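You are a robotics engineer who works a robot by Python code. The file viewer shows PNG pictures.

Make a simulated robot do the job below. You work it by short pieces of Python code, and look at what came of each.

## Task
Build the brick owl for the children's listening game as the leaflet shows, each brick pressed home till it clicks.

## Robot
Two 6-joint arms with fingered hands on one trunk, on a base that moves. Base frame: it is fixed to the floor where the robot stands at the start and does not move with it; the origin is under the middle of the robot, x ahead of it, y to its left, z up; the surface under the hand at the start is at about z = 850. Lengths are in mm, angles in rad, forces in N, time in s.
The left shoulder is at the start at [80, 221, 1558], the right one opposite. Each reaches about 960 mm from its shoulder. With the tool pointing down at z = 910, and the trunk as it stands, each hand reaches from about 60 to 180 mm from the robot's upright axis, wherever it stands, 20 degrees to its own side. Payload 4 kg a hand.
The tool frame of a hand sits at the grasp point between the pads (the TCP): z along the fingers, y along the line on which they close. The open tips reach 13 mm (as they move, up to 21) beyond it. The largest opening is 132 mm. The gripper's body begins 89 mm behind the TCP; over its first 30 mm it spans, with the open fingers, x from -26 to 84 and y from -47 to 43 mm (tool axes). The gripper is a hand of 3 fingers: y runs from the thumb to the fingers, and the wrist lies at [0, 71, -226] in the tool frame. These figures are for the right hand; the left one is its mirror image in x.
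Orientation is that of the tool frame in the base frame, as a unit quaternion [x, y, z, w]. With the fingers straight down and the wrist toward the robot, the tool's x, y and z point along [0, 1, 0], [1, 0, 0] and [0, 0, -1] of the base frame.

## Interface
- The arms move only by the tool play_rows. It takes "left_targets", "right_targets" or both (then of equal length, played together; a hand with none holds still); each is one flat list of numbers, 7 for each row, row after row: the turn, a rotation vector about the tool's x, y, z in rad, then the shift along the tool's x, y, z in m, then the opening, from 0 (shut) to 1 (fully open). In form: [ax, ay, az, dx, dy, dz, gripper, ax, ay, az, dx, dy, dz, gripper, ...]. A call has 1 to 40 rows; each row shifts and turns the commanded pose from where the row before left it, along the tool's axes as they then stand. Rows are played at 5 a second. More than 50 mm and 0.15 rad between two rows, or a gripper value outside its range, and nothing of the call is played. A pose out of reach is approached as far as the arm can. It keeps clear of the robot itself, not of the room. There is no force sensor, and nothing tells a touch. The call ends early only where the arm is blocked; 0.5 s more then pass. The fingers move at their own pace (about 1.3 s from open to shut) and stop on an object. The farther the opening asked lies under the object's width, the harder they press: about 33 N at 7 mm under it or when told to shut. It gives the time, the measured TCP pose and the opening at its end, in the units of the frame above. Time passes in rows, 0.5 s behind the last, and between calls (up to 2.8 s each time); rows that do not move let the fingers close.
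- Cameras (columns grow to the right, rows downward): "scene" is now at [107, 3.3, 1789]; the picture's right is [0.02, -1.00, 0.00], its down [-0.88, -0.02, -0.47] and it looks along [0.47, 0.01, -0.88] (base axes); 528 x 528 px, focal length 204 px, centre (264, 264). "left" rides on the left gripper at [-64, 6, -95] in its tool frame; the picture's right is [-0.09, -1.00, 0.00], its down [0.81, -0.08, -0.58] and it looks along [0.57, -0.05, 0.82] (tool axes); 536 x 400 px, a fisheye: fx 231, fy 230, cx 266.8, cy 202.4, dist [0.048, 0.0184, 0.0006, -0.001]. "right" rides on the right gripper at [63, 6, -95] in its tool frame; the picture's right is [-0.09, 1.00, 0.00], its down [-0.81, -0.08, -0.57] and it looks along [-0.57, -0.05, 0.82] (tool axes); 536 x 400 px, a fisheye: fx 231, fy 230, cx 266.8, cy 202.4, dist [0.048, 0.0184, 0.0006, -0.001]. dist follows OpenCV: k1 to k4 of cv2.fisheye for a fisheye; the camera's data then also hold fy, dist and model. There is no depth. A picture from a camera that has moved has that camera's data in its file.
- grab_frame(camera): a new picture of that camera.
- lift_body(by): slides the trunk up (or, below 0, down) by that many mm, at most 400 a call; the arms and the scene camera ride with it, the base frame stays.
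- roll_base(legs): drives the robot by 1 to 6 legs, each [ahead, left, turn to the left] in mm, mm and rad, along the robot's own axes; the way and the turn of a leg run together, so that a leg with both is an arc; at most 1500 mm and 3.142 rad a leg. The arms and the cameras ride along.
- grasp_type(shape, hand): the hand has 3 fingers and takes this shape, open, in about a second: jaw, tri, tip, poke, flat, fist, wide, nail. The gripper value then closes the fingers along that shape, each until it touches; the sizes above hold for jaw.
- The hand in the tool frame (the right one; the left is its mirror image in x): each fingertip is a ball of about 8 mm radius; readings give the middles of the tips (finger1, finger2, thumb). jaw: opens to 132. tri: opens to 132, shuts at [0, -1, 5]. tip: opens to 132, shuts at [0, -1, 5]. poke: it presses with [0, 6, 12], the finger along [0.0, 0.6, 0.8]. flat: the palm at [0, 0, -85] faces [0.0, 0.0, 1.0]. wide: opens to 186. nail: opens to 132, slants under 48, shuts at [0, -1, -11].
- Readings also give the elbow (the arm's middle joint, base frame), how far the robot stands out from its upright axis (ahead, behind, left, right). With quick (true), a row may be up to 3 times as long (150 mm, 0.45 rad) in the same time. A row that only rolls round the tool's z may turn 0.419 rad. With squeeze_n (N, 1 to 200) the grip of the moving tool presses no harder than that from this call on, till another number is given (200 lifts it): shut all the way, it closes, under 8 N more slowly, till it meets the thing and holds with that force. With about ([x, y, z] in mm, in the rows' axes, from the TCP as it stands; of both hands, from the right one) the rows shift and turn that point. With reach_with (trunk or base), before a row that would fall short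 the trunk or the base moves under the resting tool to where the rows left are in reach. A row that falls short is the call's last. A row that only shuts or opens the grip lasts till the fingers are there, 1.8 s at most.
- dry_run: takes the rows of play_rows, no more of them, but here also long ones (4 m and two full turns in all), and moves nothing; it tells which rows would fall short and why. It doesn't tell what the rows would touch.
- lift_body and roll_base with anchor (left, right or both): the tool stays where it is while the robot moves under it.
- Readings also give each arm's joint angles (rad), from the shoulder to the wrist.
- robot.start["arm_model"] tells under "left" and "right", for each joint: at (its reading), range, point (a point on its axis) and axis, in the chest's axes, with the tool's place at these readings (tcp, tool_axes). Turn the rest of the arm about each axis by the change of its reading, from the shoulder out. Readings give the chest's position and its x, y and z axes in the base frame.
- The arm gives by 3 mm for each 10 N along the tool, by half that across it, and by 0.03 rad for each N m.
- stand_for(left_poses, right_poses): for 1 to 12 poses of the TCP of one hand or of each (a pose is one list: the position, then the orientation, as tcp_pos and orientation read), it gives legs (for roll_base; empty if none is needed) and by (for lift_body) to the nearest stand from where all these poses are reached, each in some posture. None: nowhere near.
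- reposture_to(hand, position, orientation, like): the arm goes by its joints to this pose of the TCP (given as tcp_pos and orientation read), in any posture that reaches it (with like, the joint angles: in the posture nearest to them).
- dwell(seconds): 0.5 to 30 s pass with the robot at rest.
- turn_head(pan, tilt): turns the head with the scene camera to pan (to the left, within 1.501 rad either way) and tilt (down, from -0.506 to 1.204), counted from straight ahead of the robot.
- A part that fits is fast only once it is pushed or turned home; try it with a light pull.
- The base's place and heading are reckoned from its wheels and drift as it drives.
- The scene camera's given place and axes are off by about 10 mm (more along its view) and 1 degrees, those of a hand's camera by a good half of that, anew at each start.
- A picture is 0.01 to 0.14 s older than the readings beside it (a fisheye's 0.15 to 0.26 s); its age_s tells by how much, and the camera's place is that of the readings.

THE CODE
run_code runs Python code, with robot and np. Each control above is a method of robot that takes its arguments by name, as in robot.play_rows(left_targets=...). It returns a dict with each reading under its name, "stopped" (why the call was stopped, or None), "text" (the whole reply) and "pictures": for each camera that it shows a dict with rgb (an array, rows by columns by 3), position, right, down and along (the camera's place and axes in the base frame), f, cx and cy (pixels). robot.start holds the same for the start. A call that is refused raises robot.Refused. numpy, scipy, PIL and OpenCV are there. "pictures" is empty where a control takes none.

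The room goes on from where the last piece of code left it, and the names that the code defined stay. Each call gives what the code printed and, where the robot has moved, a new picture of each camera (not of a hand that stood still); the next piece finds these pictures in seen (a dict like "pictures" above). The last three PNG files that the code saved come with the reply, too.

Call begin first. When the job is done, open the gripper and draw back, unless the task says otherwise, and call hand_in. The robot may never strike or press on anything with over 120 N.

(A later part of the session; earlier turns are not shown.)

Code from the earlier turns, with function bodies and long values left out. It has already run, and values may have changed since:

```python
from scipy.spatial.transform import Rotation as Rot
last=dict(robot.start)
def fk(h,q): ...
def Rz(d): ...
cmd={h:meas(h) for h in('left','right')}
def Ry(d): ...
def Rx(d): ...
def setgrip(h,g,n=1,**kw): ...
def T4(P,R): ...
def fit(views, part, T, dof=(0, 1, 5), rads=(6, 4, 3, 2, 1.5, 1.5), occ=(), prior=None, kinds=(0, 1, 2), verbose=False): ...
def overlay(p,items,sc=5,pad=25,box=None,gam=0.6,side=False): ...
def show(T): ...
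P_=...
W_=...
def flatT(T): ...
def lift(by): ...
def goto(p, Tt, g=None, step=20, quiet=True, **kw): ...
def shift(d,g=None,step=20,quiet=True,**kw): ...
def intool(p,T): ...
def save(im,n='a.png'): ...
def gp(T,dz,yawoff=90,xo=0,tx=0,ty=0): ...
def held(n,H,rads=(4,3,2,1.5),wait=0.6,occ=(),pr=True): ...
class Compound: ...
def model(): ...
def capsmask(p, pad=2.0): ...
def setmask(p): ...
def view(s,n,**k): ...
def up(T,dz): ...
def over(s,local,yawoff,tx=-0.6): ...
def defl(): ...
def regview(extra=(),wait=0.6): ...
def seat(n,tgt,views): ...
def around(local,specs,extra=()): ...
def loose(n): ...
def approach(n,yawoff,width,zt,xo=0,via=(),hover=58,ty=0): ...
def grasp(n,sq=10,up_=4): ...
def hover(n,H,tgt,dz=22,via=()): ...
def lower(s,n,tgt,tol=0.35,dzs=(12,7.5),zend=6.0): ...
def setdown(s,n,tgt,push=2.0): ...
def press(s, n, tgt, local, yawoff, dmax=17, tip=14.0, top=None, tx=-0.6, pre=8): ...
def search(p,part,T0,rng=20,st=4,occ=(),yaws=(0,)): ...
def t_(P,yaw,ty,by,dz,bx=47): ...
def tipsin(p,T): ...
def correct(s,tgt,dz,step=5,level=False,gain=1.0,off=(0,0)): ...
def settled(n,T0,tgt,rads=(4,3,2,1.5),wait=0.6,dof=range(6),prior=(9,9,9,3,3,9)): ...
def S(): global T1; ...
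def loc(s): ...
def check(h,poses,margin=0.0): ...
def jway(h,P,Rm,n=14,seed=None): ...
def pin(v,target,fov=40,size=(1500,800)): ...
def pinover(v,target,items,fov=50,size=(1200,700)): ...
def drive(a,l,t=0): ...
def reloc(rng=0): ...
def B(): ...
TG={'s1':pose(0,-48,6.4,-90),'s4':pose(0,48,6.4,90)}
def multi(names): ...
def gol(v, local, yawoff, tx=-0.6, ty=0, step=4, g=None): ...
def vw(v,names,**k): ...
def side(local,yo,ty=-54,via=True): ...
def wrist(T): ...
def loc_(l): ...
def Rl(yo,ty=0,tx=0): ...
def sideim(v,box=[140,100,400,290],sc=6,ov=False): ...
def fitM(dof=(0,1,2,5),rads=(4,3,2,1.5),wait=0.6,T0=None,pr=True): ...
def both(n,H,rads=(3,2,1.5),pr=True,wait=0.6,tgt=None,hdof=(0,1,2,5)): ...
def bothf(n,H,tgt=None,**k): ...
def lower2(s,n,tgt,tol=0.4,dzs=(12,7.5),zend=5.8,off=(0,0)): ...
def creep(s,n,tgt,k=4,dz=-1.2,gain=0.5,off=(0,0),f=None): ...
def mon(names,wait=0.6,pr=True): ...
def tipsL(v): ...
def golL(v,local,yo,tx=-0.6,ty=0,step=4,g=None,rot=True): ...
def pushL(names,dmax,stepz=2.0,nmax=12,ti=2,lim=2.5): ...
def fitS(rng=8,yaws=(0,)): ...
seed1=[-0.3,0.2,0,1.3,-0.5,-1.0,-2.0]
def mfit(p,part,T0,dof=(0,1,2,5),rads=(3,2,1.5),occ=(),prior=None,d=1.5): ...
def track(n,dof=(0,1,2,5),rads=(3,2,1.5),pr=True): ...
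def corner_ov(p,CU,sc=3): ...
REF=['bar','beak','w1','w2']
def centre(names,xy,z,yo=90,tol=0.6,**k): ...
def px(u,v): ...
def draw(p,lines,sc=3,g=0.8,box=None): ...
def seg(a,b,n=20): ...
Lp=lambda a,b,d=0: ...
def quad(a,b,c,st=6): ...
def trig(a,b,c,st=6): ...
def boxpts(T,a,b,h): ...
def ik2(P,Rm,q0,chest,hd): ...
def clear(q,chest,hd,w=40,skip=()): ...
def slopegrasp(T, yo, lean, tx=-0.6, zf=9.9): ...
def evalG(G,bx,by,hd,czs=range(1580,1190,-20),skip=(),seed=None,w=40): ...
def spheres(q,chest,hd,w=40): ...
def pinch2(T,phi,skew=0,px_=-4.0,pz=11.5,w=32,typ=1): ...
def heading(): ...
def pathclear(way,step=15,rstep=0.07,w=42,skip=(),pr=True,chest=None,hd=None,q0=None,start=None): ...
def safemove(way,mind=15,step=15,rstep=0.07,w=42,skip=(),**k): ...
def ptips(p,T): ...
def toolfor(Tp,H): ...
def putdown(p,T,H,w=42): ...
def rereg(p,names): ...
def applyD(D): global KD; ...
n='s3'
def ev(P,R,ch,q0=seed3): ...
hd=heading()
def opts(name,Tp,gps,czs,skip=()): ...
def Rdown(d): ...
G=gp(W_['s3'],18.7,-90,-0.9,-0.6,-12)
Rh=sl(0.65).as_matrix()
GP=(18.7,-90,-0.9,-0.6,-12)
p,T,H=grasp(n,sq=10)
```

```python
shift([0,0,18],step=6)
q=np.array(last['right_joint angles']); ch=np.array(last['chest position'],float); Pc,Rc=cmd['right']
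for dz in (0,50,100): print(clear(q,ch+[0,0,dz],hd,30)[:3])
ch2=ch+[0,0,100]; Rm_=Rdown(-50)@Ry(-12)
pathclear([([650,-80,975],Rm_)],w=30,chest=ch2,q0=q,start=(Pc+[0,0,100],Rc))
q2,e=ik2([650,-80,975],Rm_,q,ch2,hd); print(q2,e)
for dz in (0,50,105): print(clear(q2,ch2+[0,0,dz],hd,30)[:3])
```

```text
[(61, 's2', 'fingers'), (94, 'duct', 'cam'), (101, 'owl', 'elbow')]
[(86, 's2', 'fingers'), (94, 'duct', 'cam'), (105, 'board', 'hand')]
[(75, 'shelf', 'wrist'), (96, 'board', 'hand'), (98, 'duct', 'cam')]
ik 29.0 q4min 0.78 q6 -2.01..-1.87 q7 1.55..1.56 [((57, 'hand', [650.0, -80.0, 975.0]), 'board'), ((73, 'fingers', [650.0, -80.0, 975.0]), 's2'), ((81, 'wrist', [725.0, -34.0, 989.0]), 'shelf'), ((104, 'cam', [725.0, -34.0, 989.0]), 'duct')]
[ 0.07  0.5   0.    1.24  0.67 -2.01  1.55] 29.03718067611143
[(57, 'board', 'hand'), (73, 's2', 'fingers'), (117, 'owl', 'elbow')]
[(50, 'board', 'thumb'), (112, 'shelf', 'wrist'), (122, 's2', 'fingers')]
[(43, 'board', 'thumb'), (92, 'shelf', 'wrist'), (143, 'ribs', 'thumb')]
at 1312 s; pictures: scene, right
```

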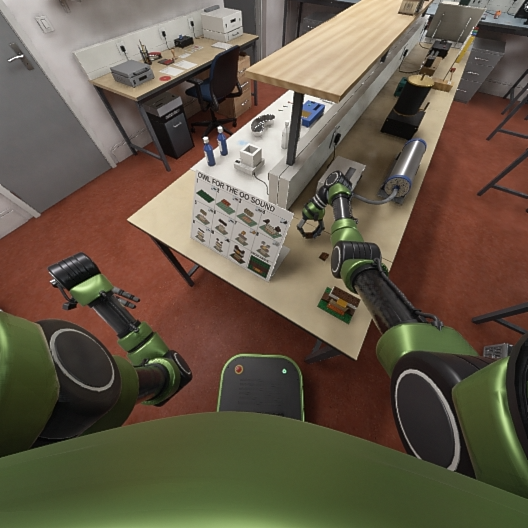

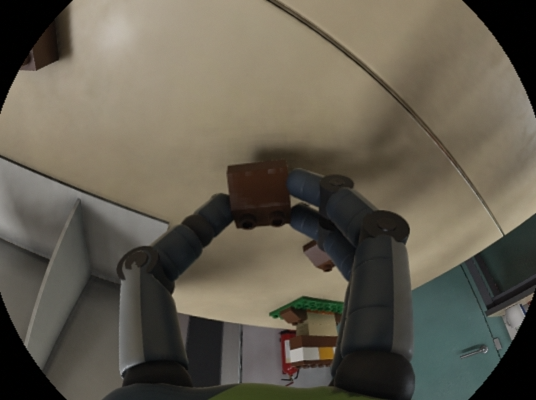

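```python
def fkc(q,ch):
    p_,R_,_=fk('right',q); C=Rz(hd); return C@p_+ch, C@R_
def jeval(qa,qb,ch,k=10,skip=(),w=30):
    out=[]
    for t in np.linspace(0,1,k+1):
        qq=np.array(qa)+(np.array(qb)-np.array(qa))*t; P,R=fkc(qq,ch); c=clear(qq,ch,hd,w,skip)[0]
        print('  ',np.round(P),'lean %.0f'%np.degrees(np.arccos(-R[2,2])),c)
qa=q.copy(); qm=np.array([-0.2,0.45,0,1.1,0.5,-1.6,1.2])
jeval(qa,qm,ch2,5)
ch3=ch2+[0,0,105]
for dz in (50,105): print(clear(qm,ch2+[0,0,dz],hd,30)[:3])
Tt=W_['green']@up(TG[n],90)@np.linalg.inv(H)
qf,e=ik2(Tt[:3,3],Tt[:3,:3],seed1,ch3,hd); print(qf,e)
jeval(qm,qf,ch3,12)
```

```text
[735. -28. 992.] lean 11 (75, 'shelf', 'wrist')
   [720.  -6. 963.] lean 8 (70, 'board', 'hand')
   [704.  13. 936.] lean 5 (51, 'board', 'hand')
   [686.  31. 912.] lean 7 (28, 'board', 'hand')
   [665.  46. 891.] lean 10 (2, 'board', 'wrist')
   [644.  59. 873.] lean 14 (-36, 'board', 'wrist')
[(-39, 'board', 'hand'), (14, 'ribs', 'hand'), (116, 'spare', 'fingers')]
[(-44, 'board', 'hand'), (21, 'ribs', 'hand'), (139, 'shelf', 'wrist')]
[ 0.18 -0.4   0.    2.25 -0.08 -1.14 -2.71] 1.7307204288236277e-13
   [644.  59. 978.] lean 14 (-44, 'board', 'hand')
   [668.  55. 981.] lean 26 (-44, 'board', 'hand')
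   [682.  52. 991.] lean 38 (-30, 'board', 'hand')
   [ 686.   48. 1006.] lean 48 (-24, 'board', 'cam')
   [ 678.   43. 1021.] lean 55 (-8, 'board', 'cam')
   [ 661.   34. 1034.] lean 60 (13, 'board', 'fingers')
   [ 636.   20. 1043.] lean 62 (1, 'board', 'fingers')
   [ 607.    1. 1047.] lean 61 (4, 'board', 'fingers')
   [ 578.  -25. 1047.] lean 56 (30, 'board', 'fingers')
   [ 550.  -58. 1044.] lean 48 (69, 'board', 'fingers')
   [ 525.  -98. 1042.] lean 37 (89, 'owl', 'thumb')
   [ 506. -145. 1044.] lean 25 (64, 'owl', 'thumb')
   [ 492. -195. 1054.] lean 12 (64, 'owl', 'fingers')
at 1312 s; pictures: none, as the robot has not moved
```

```python
Ry12=Rx(-0.6)@Ry(-12)
P1=np.array([700,-130,950.])
pathclear([(P1,Rdown(-60)@Ry12)],w=30,chest=ch2,q0=q,start=(Pc+[0,0,100],Rc))
q2,e=ik2(P1,Rdown(-60)@Ry12,q,ch2,hd); print(q2,e)
for dz in (0,50,105): print(clear(q2,ch2+[0,0,dz],hd,30)[:3])
for P2 in ([660,-190,950],[650,-200,970],[680,-200,950]):
    way=[(P2,Rdown(-60)@Ry12)]+[(P2,Rdown(y)@Ry12) for y in (-20,20,60,100,140,172)]+[(Tt[:3,3],Tt[:3,:3])]
    pathclear(way,w=30,chest=ch3,q0=q2,start=(P1+[0,0,105],Rdown(-60)@Ry12))
```

```text
ik 0.0 q4min 0.73 q6 -1.99..-1.84 q7 1.48..1.55 [((62, 'thumb', [700.0, -130.0, 950.0]), 's2'), ((87, 'wrist', [733.0, -40.0, 986.0]), 'shelf'), ((99, 'hand', [733.0, -40.0, 986.0]), 'board'), ((108, 'cam', [733.0, -40.0, 986.0]), 'duct')]
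[ 0.2   0.61  0.    1.02  0.64 -1.99  1.48] 1.502469707052533e-11
[(62, 's2', 'thumb'), (134, 'owl', 'elbow'), (135, 'board', 'hand')]
[(112, 's2', 'thumb'), (126, 'board', 'thumb'), (152, 'shelf', 'wrist')]
[(117, 'board', 'thumb'), (133, 'shelf', 'wrist'), (167, 's2', 'thumb')]
ik 20.2 q4min 0.64 q6 -2.01..-0.88 q7 -2.78..1.46 [((32, 'fingers', [552.0, -193.0, 1017.0]), 'owl'), ((53, 'fingers', [660.0, -190.0, 950.0]), 's2'), ((90, 'wrist', [660.0, -190.0, 950.0]), 'board'), ((143, 'wrist', [696.0, -137.0, 1043.0]), 'shelf')]
ik 42.9 q4min 0.44 q6 -2.01..-0.94 q7 -2.81..1.46 [((37, 'fingers', [558.0, -197.0, 1019.0]), 'owl'), ((62, 'fingers', [650.0, -200.0, 970.0]), 's2'), ((105, 'wrist', [650.0, -200.0, 970.0]), 'board'), ((144, 'wrist', [694.0, -138.0, 1046.0]), 'shelf')]
ik 9.1 q4min 0.64 q6 -2.01..-0.87 q7 -2.82..1.45 [((35, 'fingers', [555.0, -197.0, 1019.0]), 'owl'), ((68, 'fingers', [680.0, -200.0, 950.0]), 's2'), ((103, 'wrist', [680.0, -200.0, 950.0]), 'board'), ((144, 'wrist', [698.0, -138.0, 1043.0]), 'shelf')]
at 1312 s; pictures: none, as the robot has not moved
```

```python
Ln=Ry(-15)
P1=np.array([705,-125,955.]); P2=np.array([680,-200,990.])
pathclear([(P1,Ln@Rdown(-60)@Ry12)],w=30,chest=ch2,q0=q,start=(Pc+[0,0,100],Rc))
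q2,e=ik2(P1,Ln@Rdown(-60)@Ry12,q,ch2,hd); print(q2,e)
for dz in (0,50,105): print(clear(q2,ch2+[0,0,dz],hd,30)[:3])
way=[(P2,Ln@Rdown(-60)@Ry12)]+[(P2,Ln@Rdown(y)@Ry12) for y in (-20,20,60,100)]+[(P2+[-30,0,30],Ry(-7)@Rdown(140)@Ry12),([600,-200,1055],Rdown(165)@Ry12),(Tt[:3,3],Tt[:3,:3])]
pathclear(way,w=30,chest=ch3,q0=q2,start=(P1+[0,0,105],Ln@Rdown(-60)@Ry12))
```

```text
ik 0.0 q4min 0.80 q6 -1.90..-1.85 q7 1.44..1.56 [((64, 'thumb', [705.0, -125.0, 955.0]), 's2'), ((85, 'wrist', [733.0, -39.0, 987.0]), 'shelf'), ((93, 'hand', [725.0, -63.0, 978.0]), 'board'), ((108, 'cam', [733.0, -39.0, 987.0]), 'duct')]
[ 0.17  0.45  0.    1.34  0.57 -1.89  1.44] 2.678573132429759e-13
[(64, 's2', 'thumb'), (111, 'owl', 'elbow'), (115, 'board', 'hand')]
[(112, 'board', 'hand'), (114, 's2', 'thumb'), (157, 'shelf', 'wrist')]
[(109, 'board', 'thumb'), (143, 'shelf', 'wrist'), (169, 's2', 'thumb')]
ik 18.7 q4min 1.26 q6 -2.01..-1.11 q7 -2.71..1.41 [((64, 'fingers', [533.0, -197.0, 1054.0]), 'owl'), ((102, 'thumb', [680.0, -200.0, 990.0]), 's2'), ((108, 'wrist', [680.0, -200.0, 990.0]), 'board'), ((154, 'wrist', [702.0, -134.0, 1051.0]), 'shelf')]
at 1312 s; pictures: none, as the robot has not moved
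```

```python
Ln2=Ry(-28); P2=np.array([690,-200,985.])
way=[(P2,Ln2@Rdown(-60)@Ry12)]+[(P2,Ln2@Rdown(y)@Ry12) for y in (-20,20,60)]+[(P2+[0,0,10],Ry(-18)@Rdown(100)@Ry12),(P2+[-40,0,35],Ry(-7)@Rdown(140)@Ry12),([600,-200,1055],Rdown(165)@Ry12),(Tt[:3,3],Tt[:3,:3])]
c,e=pathclear(way,w=30,chest=ch3,q0=q2,start=(P1+[0,0,105],Ln@Rdown(-60)@Ry12))
if c>40 and e<0.5:
    lift(100); safemove([(P1,Ln@Rdown(-60)@Ry12)],w=30,mind=40); lift(105)
    p,T,H2=held(n,H)
```

```text
ik 0.0 q4min 1.37 q6 -1.90..-1.11 q7 -2.71..1.40 [((64, 'fingers', [533.0, -197.0, 1054.0]), 'owl'), ((100, 'thumb', [690.0, -200.0, 985.0]), 's2'), ((101, 'wrist', [690.0, -200.0, 985.0]), 'board'), ((156, 'wrist', [703.0, -134.0, 1051.0]), 'shelf')]
chest [40.0, -102.6, 1471.6]
ik 0.0 q4min 0.80 q6 -1.90..-1.85 q7 1.44..1.56 [((64, 'thumb', [705.0, -125.0, 955.0]), 's2'), ((86, 'wrist', [732.0, -39.0, 986.0]), 'shelf'), ((93, 'hand', [728.0, -51.0, 981.0]), 'board'), ((109, 'cam', [732.0, -39.0, 986.0]), 'duct')]
right t 1317.4 pos [ 705.2 -123.1  952.6] err [ 0.2  1.9 -2.4] rot err(deg) [-0.27 -0.13 -0.29] w 27.6
chest [40.1, -102.9, 1577.5]
t 1320.5 xyz [ 712.62 -121.71 1040.77] yaw 31.03 pitch -13.78 roll -8.78 in tool [ 6.29 -1.07 17.94] 0.247 0.86 w 27.1
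at 1320 s; pictures: scene, right, left
```

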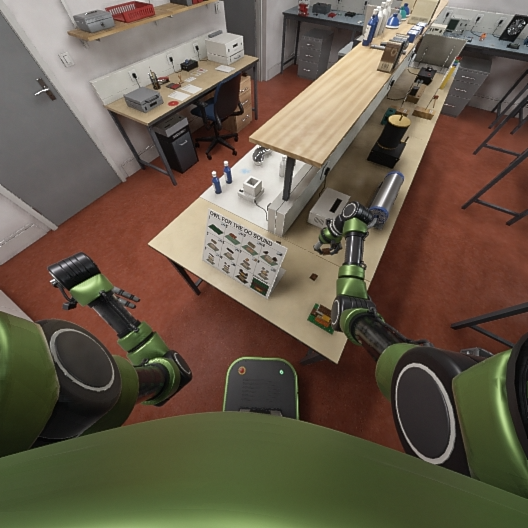

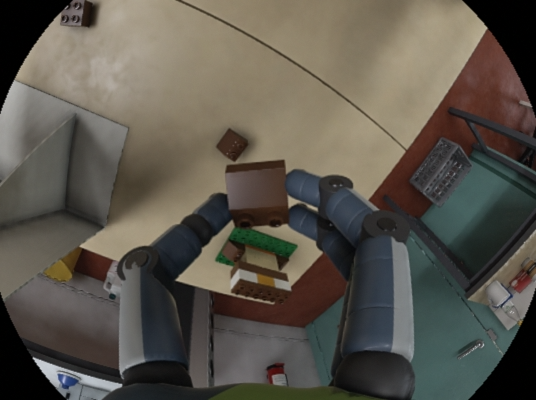

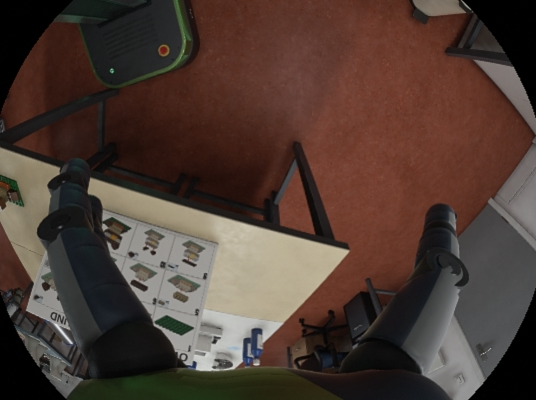

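```python
H=H2
safemove(way,w=30,mind=40,step=20,rstep=0.09)
p,T,H=held(n,H); print(ptips(p,T))
Tb,inl=search(p,model(),W_['green'],rng=14,yaws=(-2,0,2)); print(show(Tb),inl)
save(overlay(p,[(P_[n],T),(model(),Tb)],side=True,sc=4))
```

```text
ik 0.0 q4min 1.37 q6 -1.90..-1.11 q7 -2.71..1.39 [((64, 'fingers', [528.0, -197.0, 1054.0]), 'owl'), ((100, 'thumb', [690.0, -200.0, 985.0]), 's2'), ((101, 'wrist', [690.0, -200.0, 985.0]), 'board'), ((159, 'wrist', [703.0, -137.0, 1046.0]), 'shelf')]
right t 1333.4 pos [ 490.5 -197.4 1056. ] err [-1.97 -2.22  1.94] rot err(deg) [ 0.05 -0.23  0.17] w 28.0
t 1334.0 xyz [ 491.35 -198.55 1037.3 ] yaw -98.91 pitch 0.59 roll 1.67 in tool [ 6.2  -0.66 17.52] 0.214 0.93 w 28.0
[[8.5, -20.8, 11.7], [-14.9, -21.3, 16.7], [-3.8, 22.0, 13.8]]
xyz [ 487.14 -227.97  849.89] yaw -7.31 pitch 0.00 roll 0.00 0.83
at 1334 s; pictures: scene, right, a.png
```

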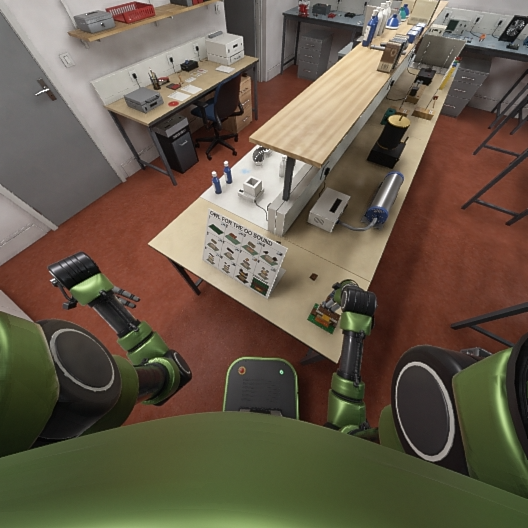

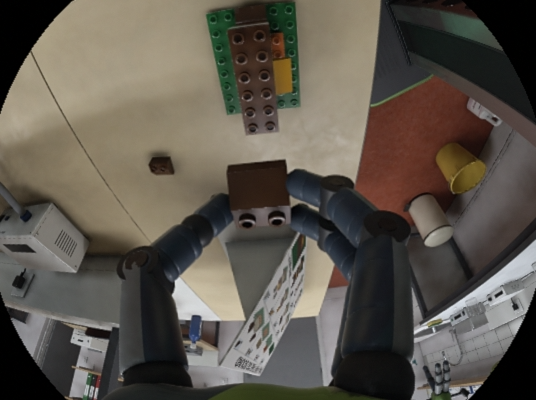

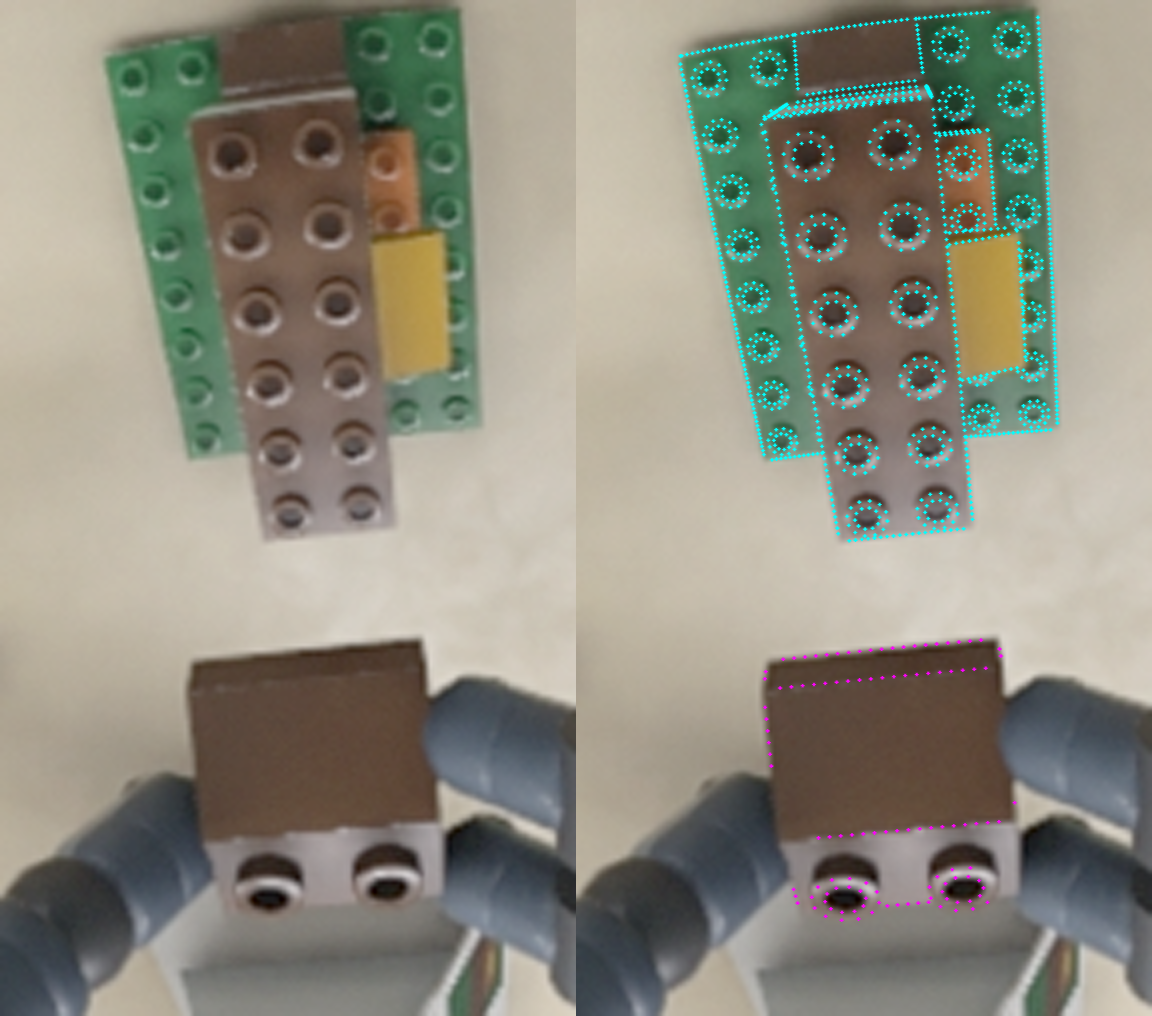

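```python
W_['green']=flatT(Tb); W_['green'][2,3]=849.4
if 'bplate' not in REF: REF.append('bplate')
tgt=TG[n]
# nominal orientation of the hold (flat at the grasp), yaw from the fit
Rn=(Rdown(-90)@Rx(-0.6)@Ry(-12)).T
dR=Rot.from_matrix(Rn.T@H[:3,:3]).as_rotvec(); print(np.degrees(dR))
H0=T4(H[:3,3],Rn@Rot.from_rotvec(dR*[0.4,0.4,1]).as_matrix())
T,i=fit([p],P_[n],p['tool']@H0,dof=(0,1,2,5),rads=(2,1.5)); H=intool(p,T); print(H[:3,3],i['inl'],i['med'])
s=hover(n,H,tgt,dz=50); s=hover(n,s['H'],tgt,dz=22)
save(view(s,n))
```

```text
[ 1.42  0.69 -1.11]
[ 6.32 -0.44 17.49] 0.92 0.218
cmdz 1013.8 err xyz [-0.99 -0.18 49.83] yaw 0.40 pitch 0.02 roll 0.16 (all [-0.93 -0.22 49.96] )| base [ 487.4  -227.98  848.93] -7.32 0.85 0.81 | H [ 6.2  -0.38 17.68] 0.96 d -0.6
cmdz 985.5 err xyz [-0.49  0.88 21.63] yaw 0.94 pitch 0.02 roll 0.17 (all [-0.41  0.85 21.72] )| base [ 486.89 -229.25  849.48] -7.29 0.82 0.74 | H [ 6.17 -0.26 17.95] 0.94 d 0.4
at 1337 s; pictures: scene, right, a.png
```

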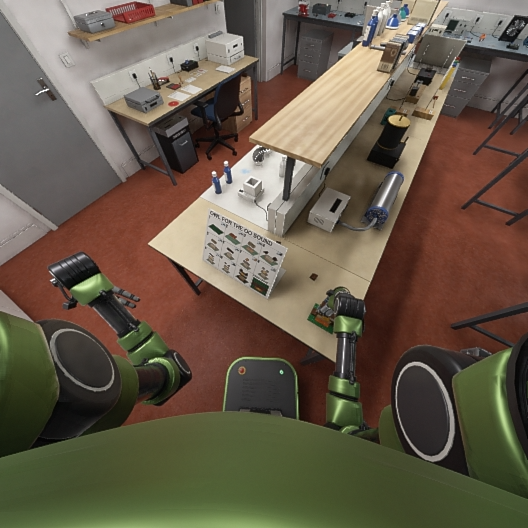

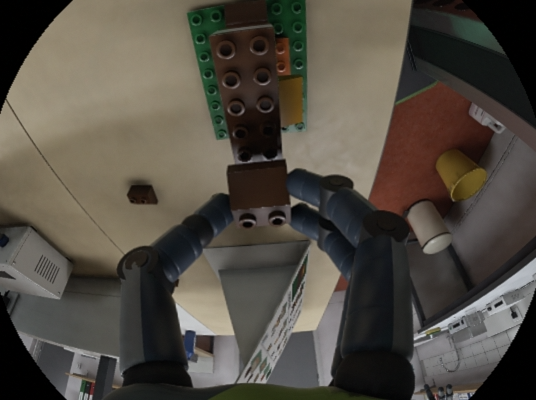

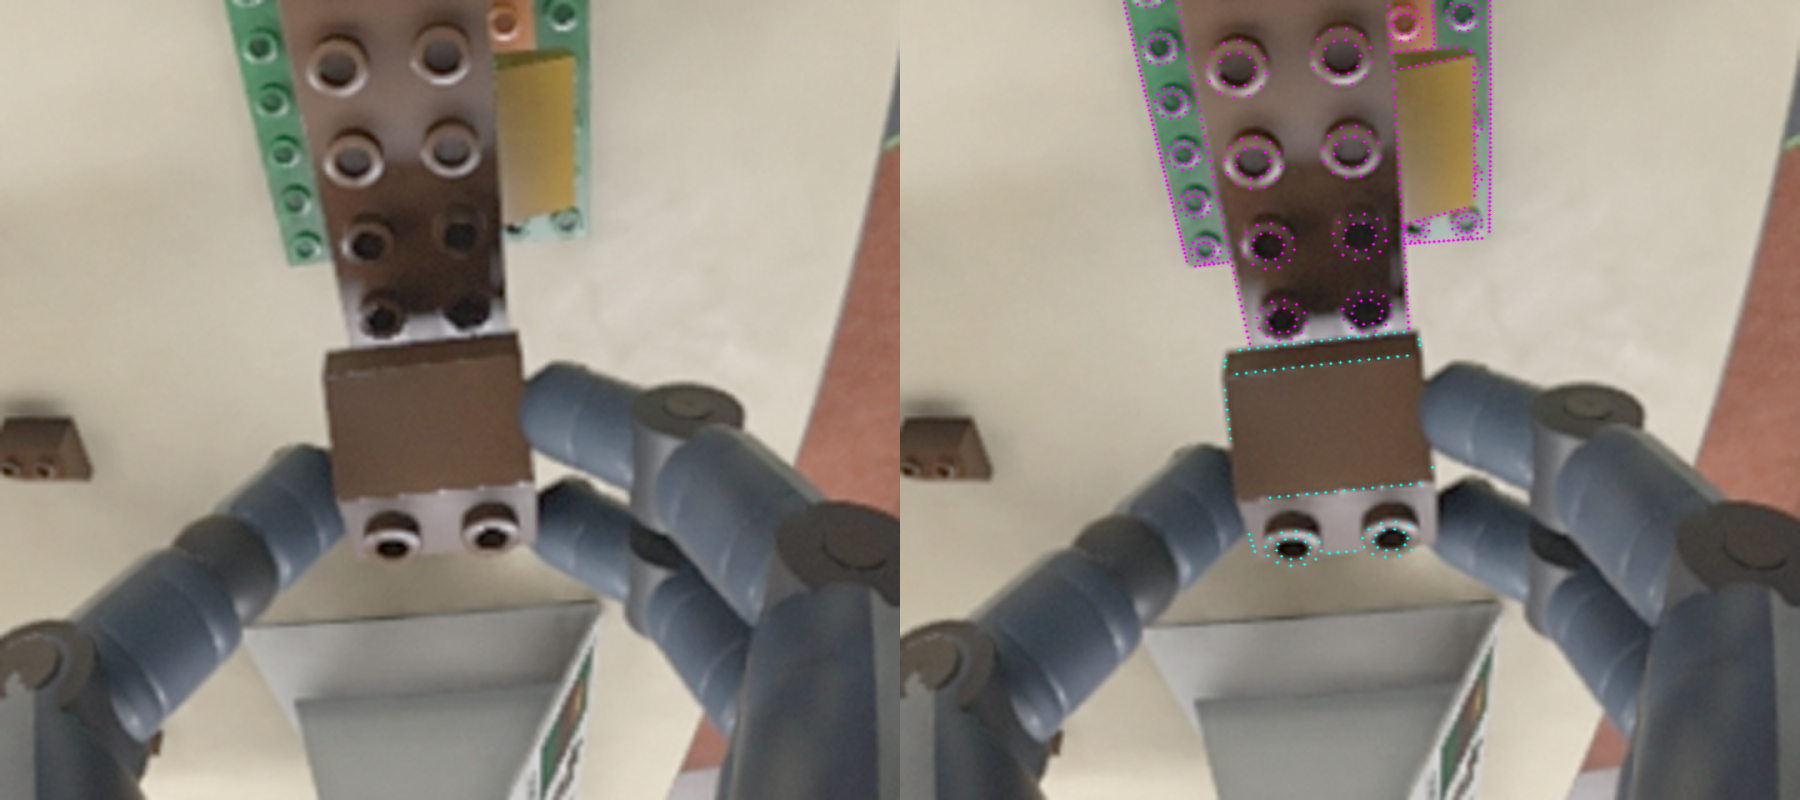

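```python
s=lower2(s,n,tgt)
save(view(s,n,sc=5,box=[180,90,360,260]))
```

```text
cmdz 975.9 err xyz [-0.2   0.34 11.85] yaw -0.17 pitch 0.09 roll 0.08 (all [-0.05  0.3  12.08] )| base [ 486.81 -228.35  849.77] -7.30 0.83 0.76 | H [ 6.28 -0.3  17.92] 0.85 d 0.8
cmdz 971.5 err xyz [-0.2  -0.39  6.47] yaw -0.05 pitch 0.10 roll 0.11 (all [-0.07 -0.44  6.67] )| base [ 486.9  -228.83  849.61] -7.34 0.85 0.78 | H [ 6.28 -0.3  17.92] 0.9 d 0.2
cmdz 970.9 err xyz [ 0.17 -0.1   6.49] yaw -0.28 pitch 0.11 roll 0.10 (all [ 0.3  -0.14  6.68] )| base [ 486.89 -228.82  849.69] -7.34 0.85 0.78 | H [ 6.   -0.66 17.97] 0.87 d 0.9
at 1341 s; pictures: scene, right, a.png
```

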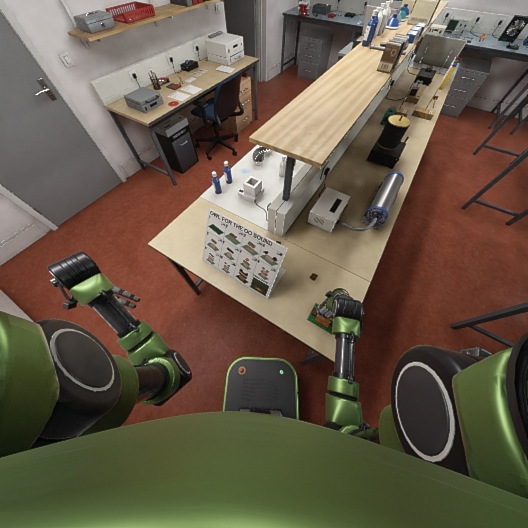

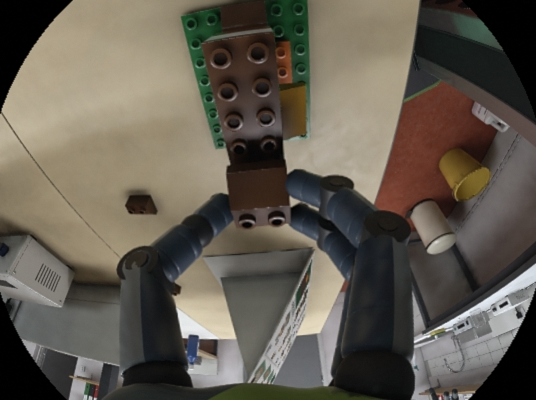

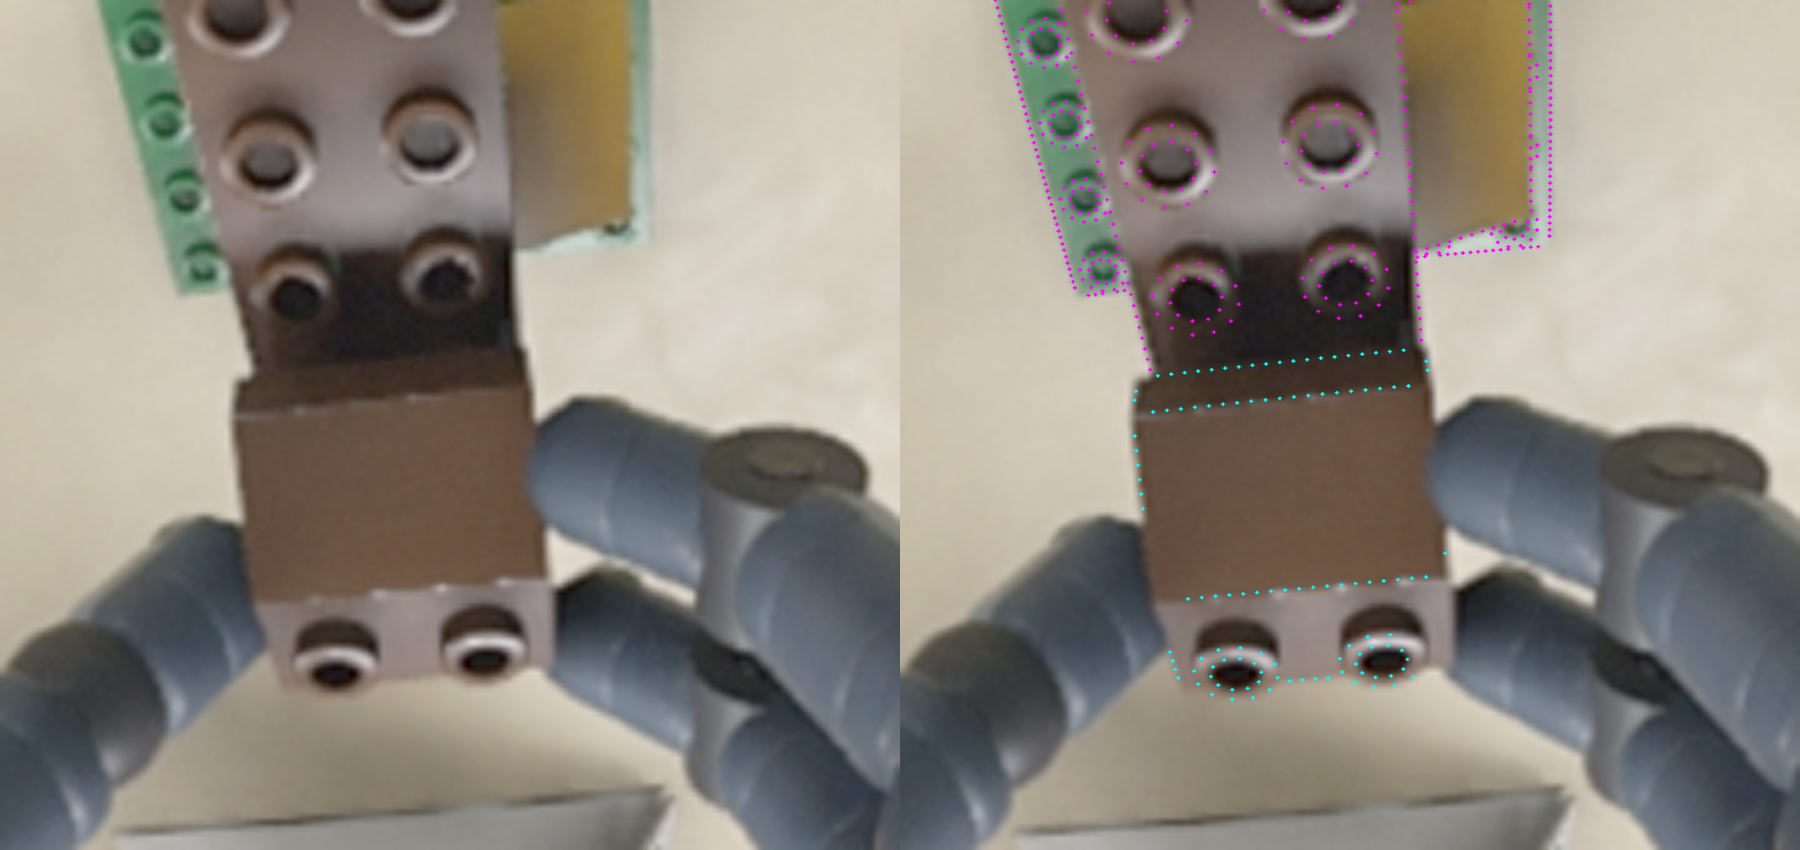

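```python
s=creep(s,n,tgt,k=4,dz=-1.2)
save(view(s,n,sc=5,box=[180,90,360,260]))
```

```text
cmdz 969.7 err xyz [ 0.57 -0.59  5.12] yaw -0.26 pitch 0.08 roll 0.08 (all [ 0.67 -0.62  5.21] )| base [ 486.57 -228.77  850.9 ] -7.32 0.85 0.79 | H [ 5.98 -0.64 17.98] 0.91 d 1.1
cmdz 968.5 err xyz [ 0.16 -0.33  3.64] yaw -0.58 pitch 0.07 roll 0.09 (all [ 0.3  -0.36  3.77] )| base [ 488.   -228.66  849.9 ] -7.30 0.85 0.78 | H [ 6.19 -0.55 17.94] 0.91 d -0.2
cmdz 967.3 err xyz [-0.16  0.35  3.  ] yaw -0.52 pitch 0.10 roll 0.08 (all [-0.01  0.32  3.16] )| base [ 486.84 -229.66  849.8 ] -7.33 0.85 0.77 | H [ 6.25 -0.53 17.92] 0.89 d 1.1
cmdz 966.1 err xyz [-0.05  0.69  2.47] yaw -0.47 pitch 0.06 roll 0.12 (all [0.06 0.66 2.62] )| base [ 486.85 -229.68  849.97] -7.31 0.85 0.79 | H [ 6.04 -0.66 17.96] 0.92 d 1.9
at 1345 s; pictures: scene, right, a.png
```

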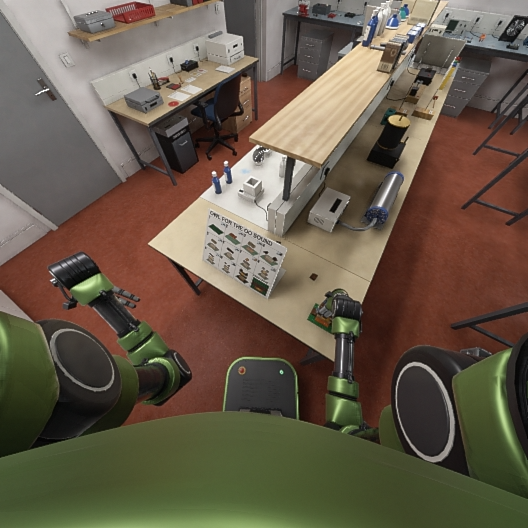

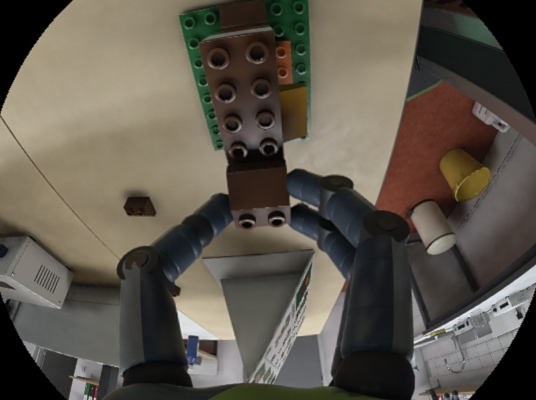

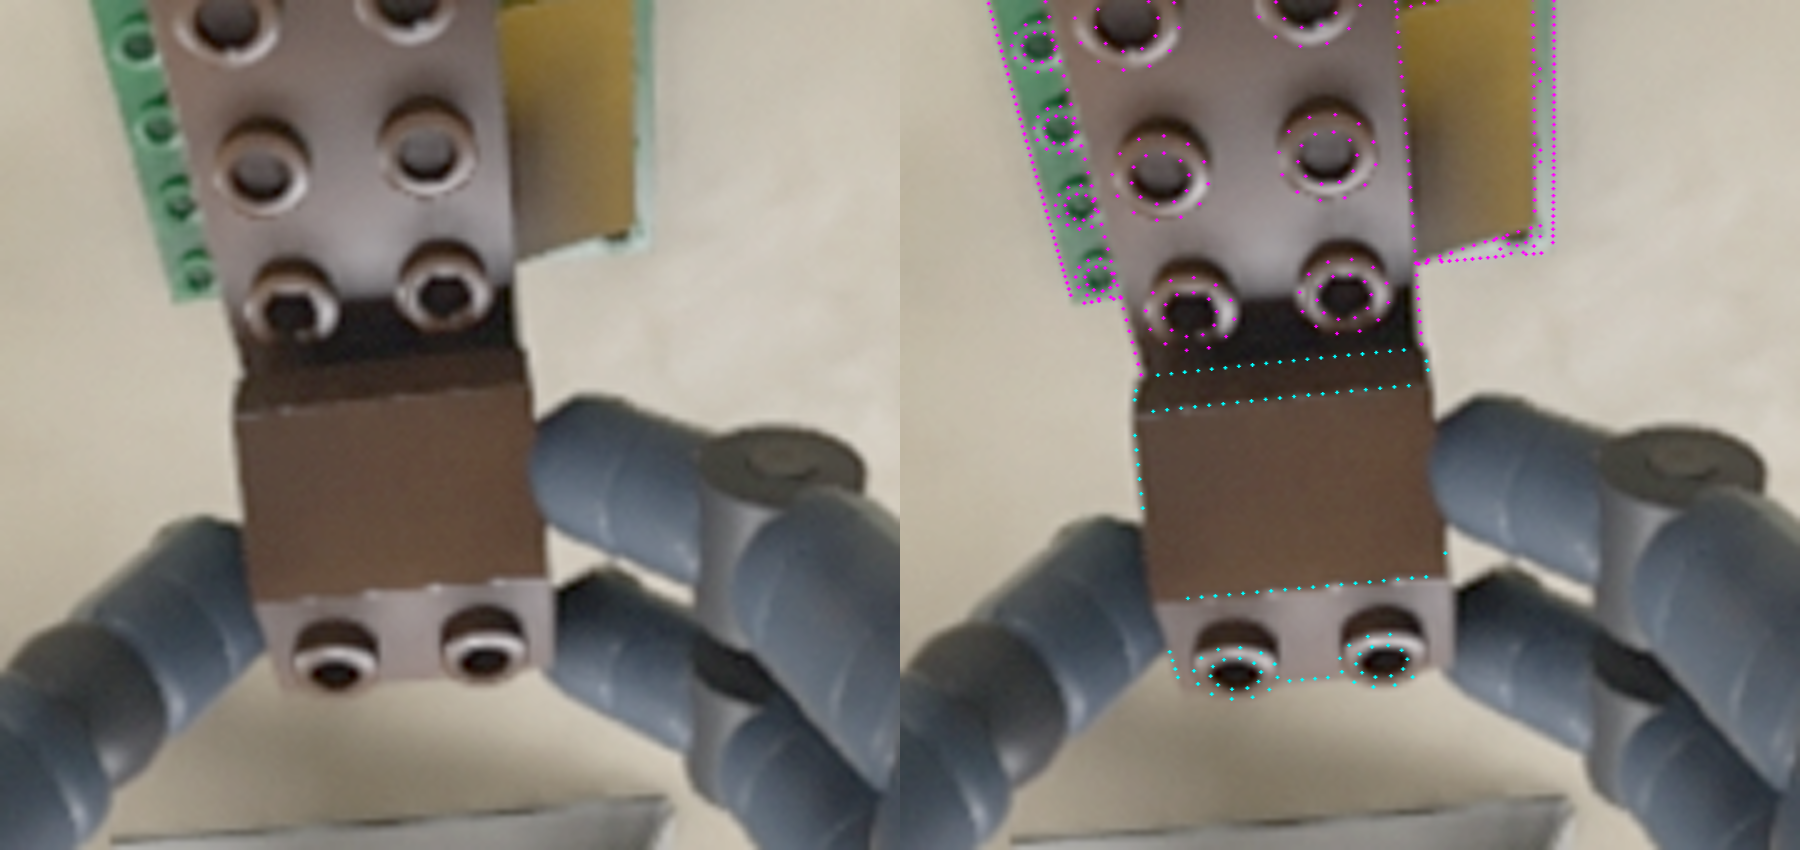

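```python
setgrip('right',0.0,squeeze_n=20); s=both(n,s['H'],tgt=tgt)
for k in range(4):
    shift([0,0,-1.4],step=1.4); s=both(n,s['H'],tgt=tgt); print('   w',s['p']['w'])
    if defl()>6.5 or s['H'][2,3]<16: break
save(view(s,n,sc=5,box=[180,90,360,260]))
```

```text
cmdz 966.1 err xyz [-0.14 -0.18  3.  ] yaw -0.26 pitch 0.07 roll 0.08 (all [-0.07 -0.21  3.14] )| base [ 486.96 -228.16  850.08] -7.34 0.86 0.77 | H [ 6.37 -0.53 17.04] 0.95 d 1.7
cmdz 964.7 err xyz [-0.17 -0.29  3.15] yaw -0.28 pitch 0.03 roll 0.14 (all [-0.08 -0.32  3.26] )| base [ 486.93 -228.12  850.07] -7.35 0.86 0.78 | H [ 6.5  -0.51 16.74] 0.95 d 2.9
   w 28.2
cmdz 963.3 err xyz [-0.17 -0.32  3.16] yaw -0.03 pitch 0.02 roll 0.17 (all [-0.11 -0.37  3.36] )| base [ 486.92 -228.19  850.04] -7.37 0.84 0.78 | H [ 6.41 -0.39 16.54] 0.94 d 4.1
   w 28.2
cmdz 961.9 err xyz [-0.08 -0.43  3.24] yaw -0.48 pitch -0.04 roll 0.19 (all [-0.04 -0.46  3.39] )| base [ 487.12 -228.8   848.72] -7.35 0.86 0.79 | H [ 6.46 -0.29 16.1 ] 0.92 d 3.5
   w 28.5
cmdz 960.5 err xyz [-0.07 -0.3   3.07] yaw -0.31 pitch -0.13 roll 0.24 (all [-0.03 -0.31  3.19] )| base [ 487.17 -228.82  848.78] -7.35 0.85 0.79 | H [ 6.33 -0.45 16.07] 0.93 d 4.7
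   w 28.6
at 1350 s; pictures: scene, a.png
```

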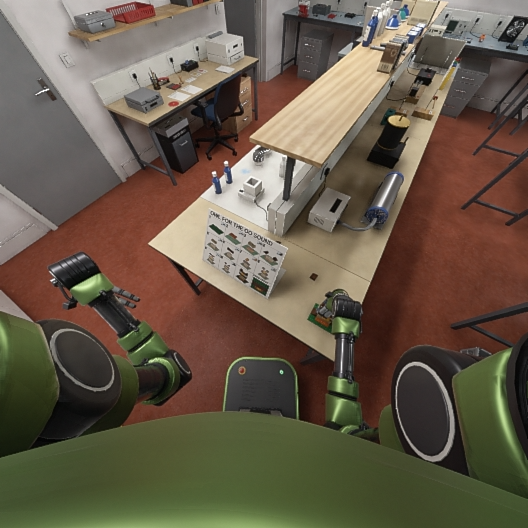

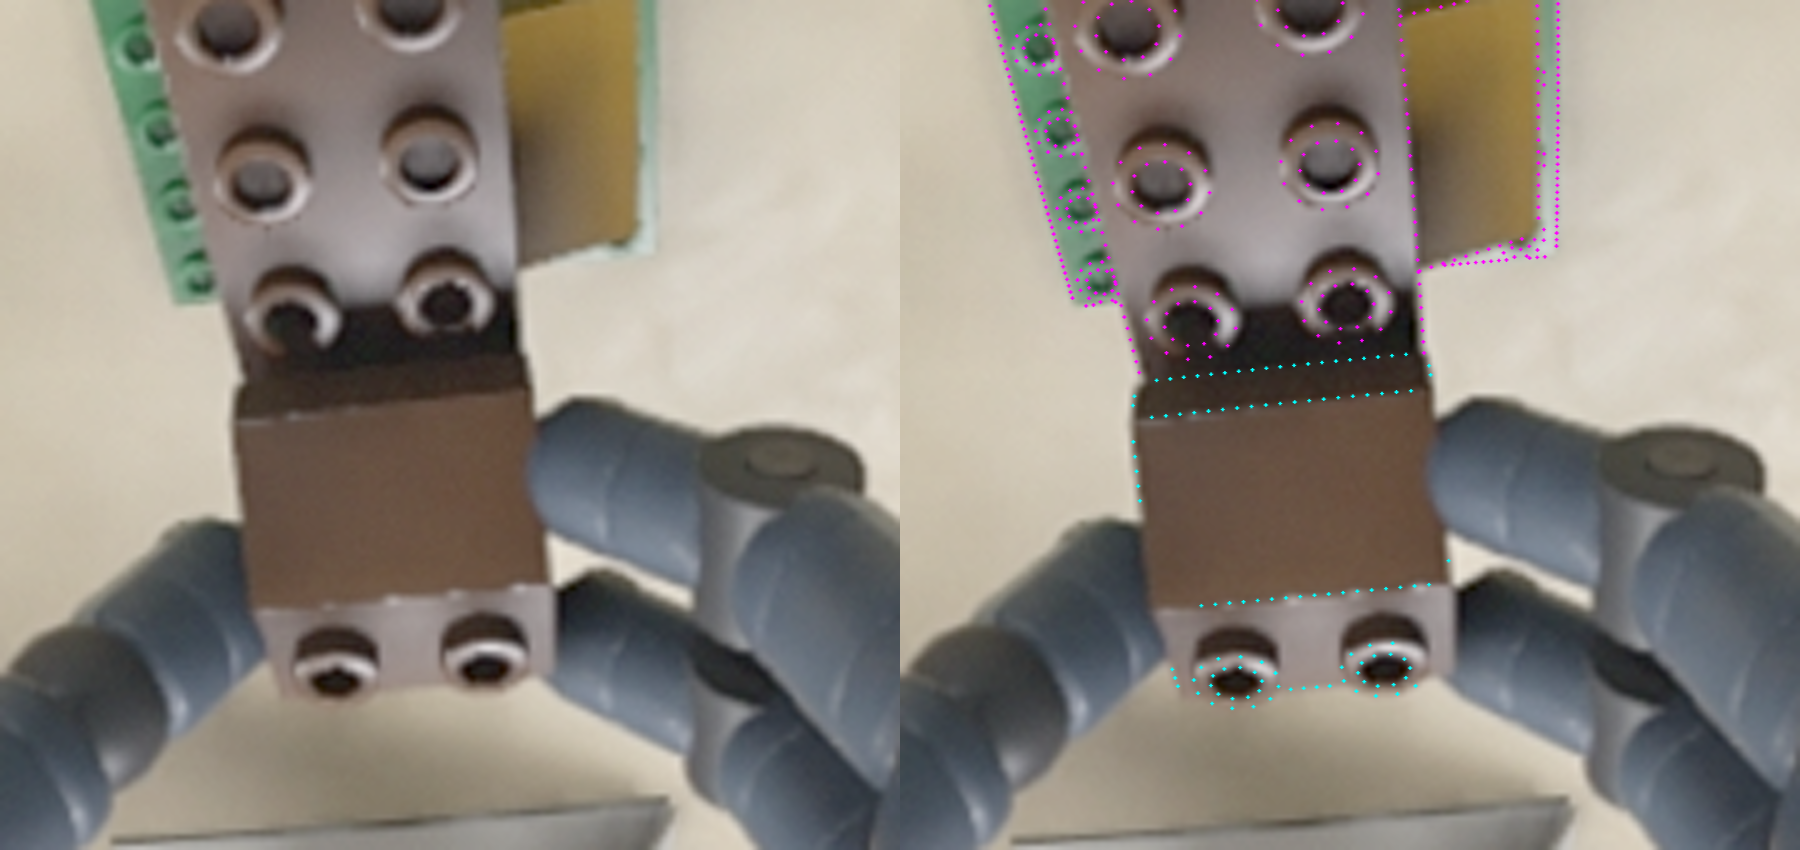

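```python
setgrip('right',0.0,squeeze_n=32); s=both(n,s['H'],tgt=tgt)
for k in range(5):
    shift([0,0,-1.4],step=1.4); s=both(n,s['H'],tgt=tgt); print('   w',s['p']['w'],ptips(s['p'],s['Th']))
    if defl()>9.5 or s['H'][2,3]<13 or s['err'][2,3]<0.8: break
save(view(s,n,sc=5,box=[180,90,360,260]))
```

```text
cmdz 960.5 err xyz [-0.11 -0.36  3.16] yaw -0.09 pitch -0.09 roll 0.25 (all [-0.06 -0.39  3.28] )| base [ 486.43 -228.89  849.33] -7.32 0.87 0.8 | H [ 6.36 -0.31 15.65] 0.92 d 4.4
cmdz 959.1 err xyz [-0.18 -0.49  3.32] yaw -0.15 pitch -0.11 roll 0.27 (all [-0.09 -0.5   3.42] )| base [ 487.03 -229.07  849.82] -7.35 0.85 0.79 | H [ 6.46 -0.17 15.37] 0.91 d 6.7
   w 28.9 [[8.4, -19.2, 10.5], [-16.2, -20.0, 14.8], [-3.8, 21.4, 12.3]]
cmdz 957.7 err xyz [-0.14 -0.53  3.46] yaw -0.25 pitch -0.18 roll 0.33 (all [-0.07 -0.54  3.55] )| base [ 487.02 -228.97  849.75] -7.33 0.85 0.8 | H [ 6.51 -0.26 15.14] 0.92 d 7.9
   w 28.9 [[8.3, -19.3, 10.2], [-16.3, -20.1, 14.6], [-3.9, 21.3, 12.1]]
cmdz 956.3 err xyz [-0.24 -0.47  3.38] yaw -0.01 pitch -0.16 roll 0.38 (all [-0.17 -0.48  3.51] )| base [ 487.38 -229.08  849.94] -7.36 0.85 0.77 | H [ 6.51 -0.08 14.86] 0.91 d 9.1
   w 29.6 [[8.2, -19.1, 10.0], [-16.5, -19.9, 14.3], [-3.8, 21.0, 13.2]]
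cmdz 954.9 err xyz [-0.27 -0.54  3.49] yaw 0.04 pitch -0.16 roll 0.40 (all [-0.19 -0.54  3.58] )| base [ 487.03 -228.76  849.78] -7.38 0.84 0.8 | H [ 6.56 -0.05 14.63] 0.93 d 10.0
   w 29.6 [[8.1, -19.1, 9.7], [-16.6, -19.9, 14.1], [-3.9, 21.0, 13.0]]
at 1356 s; pictures: scene, a.png
```

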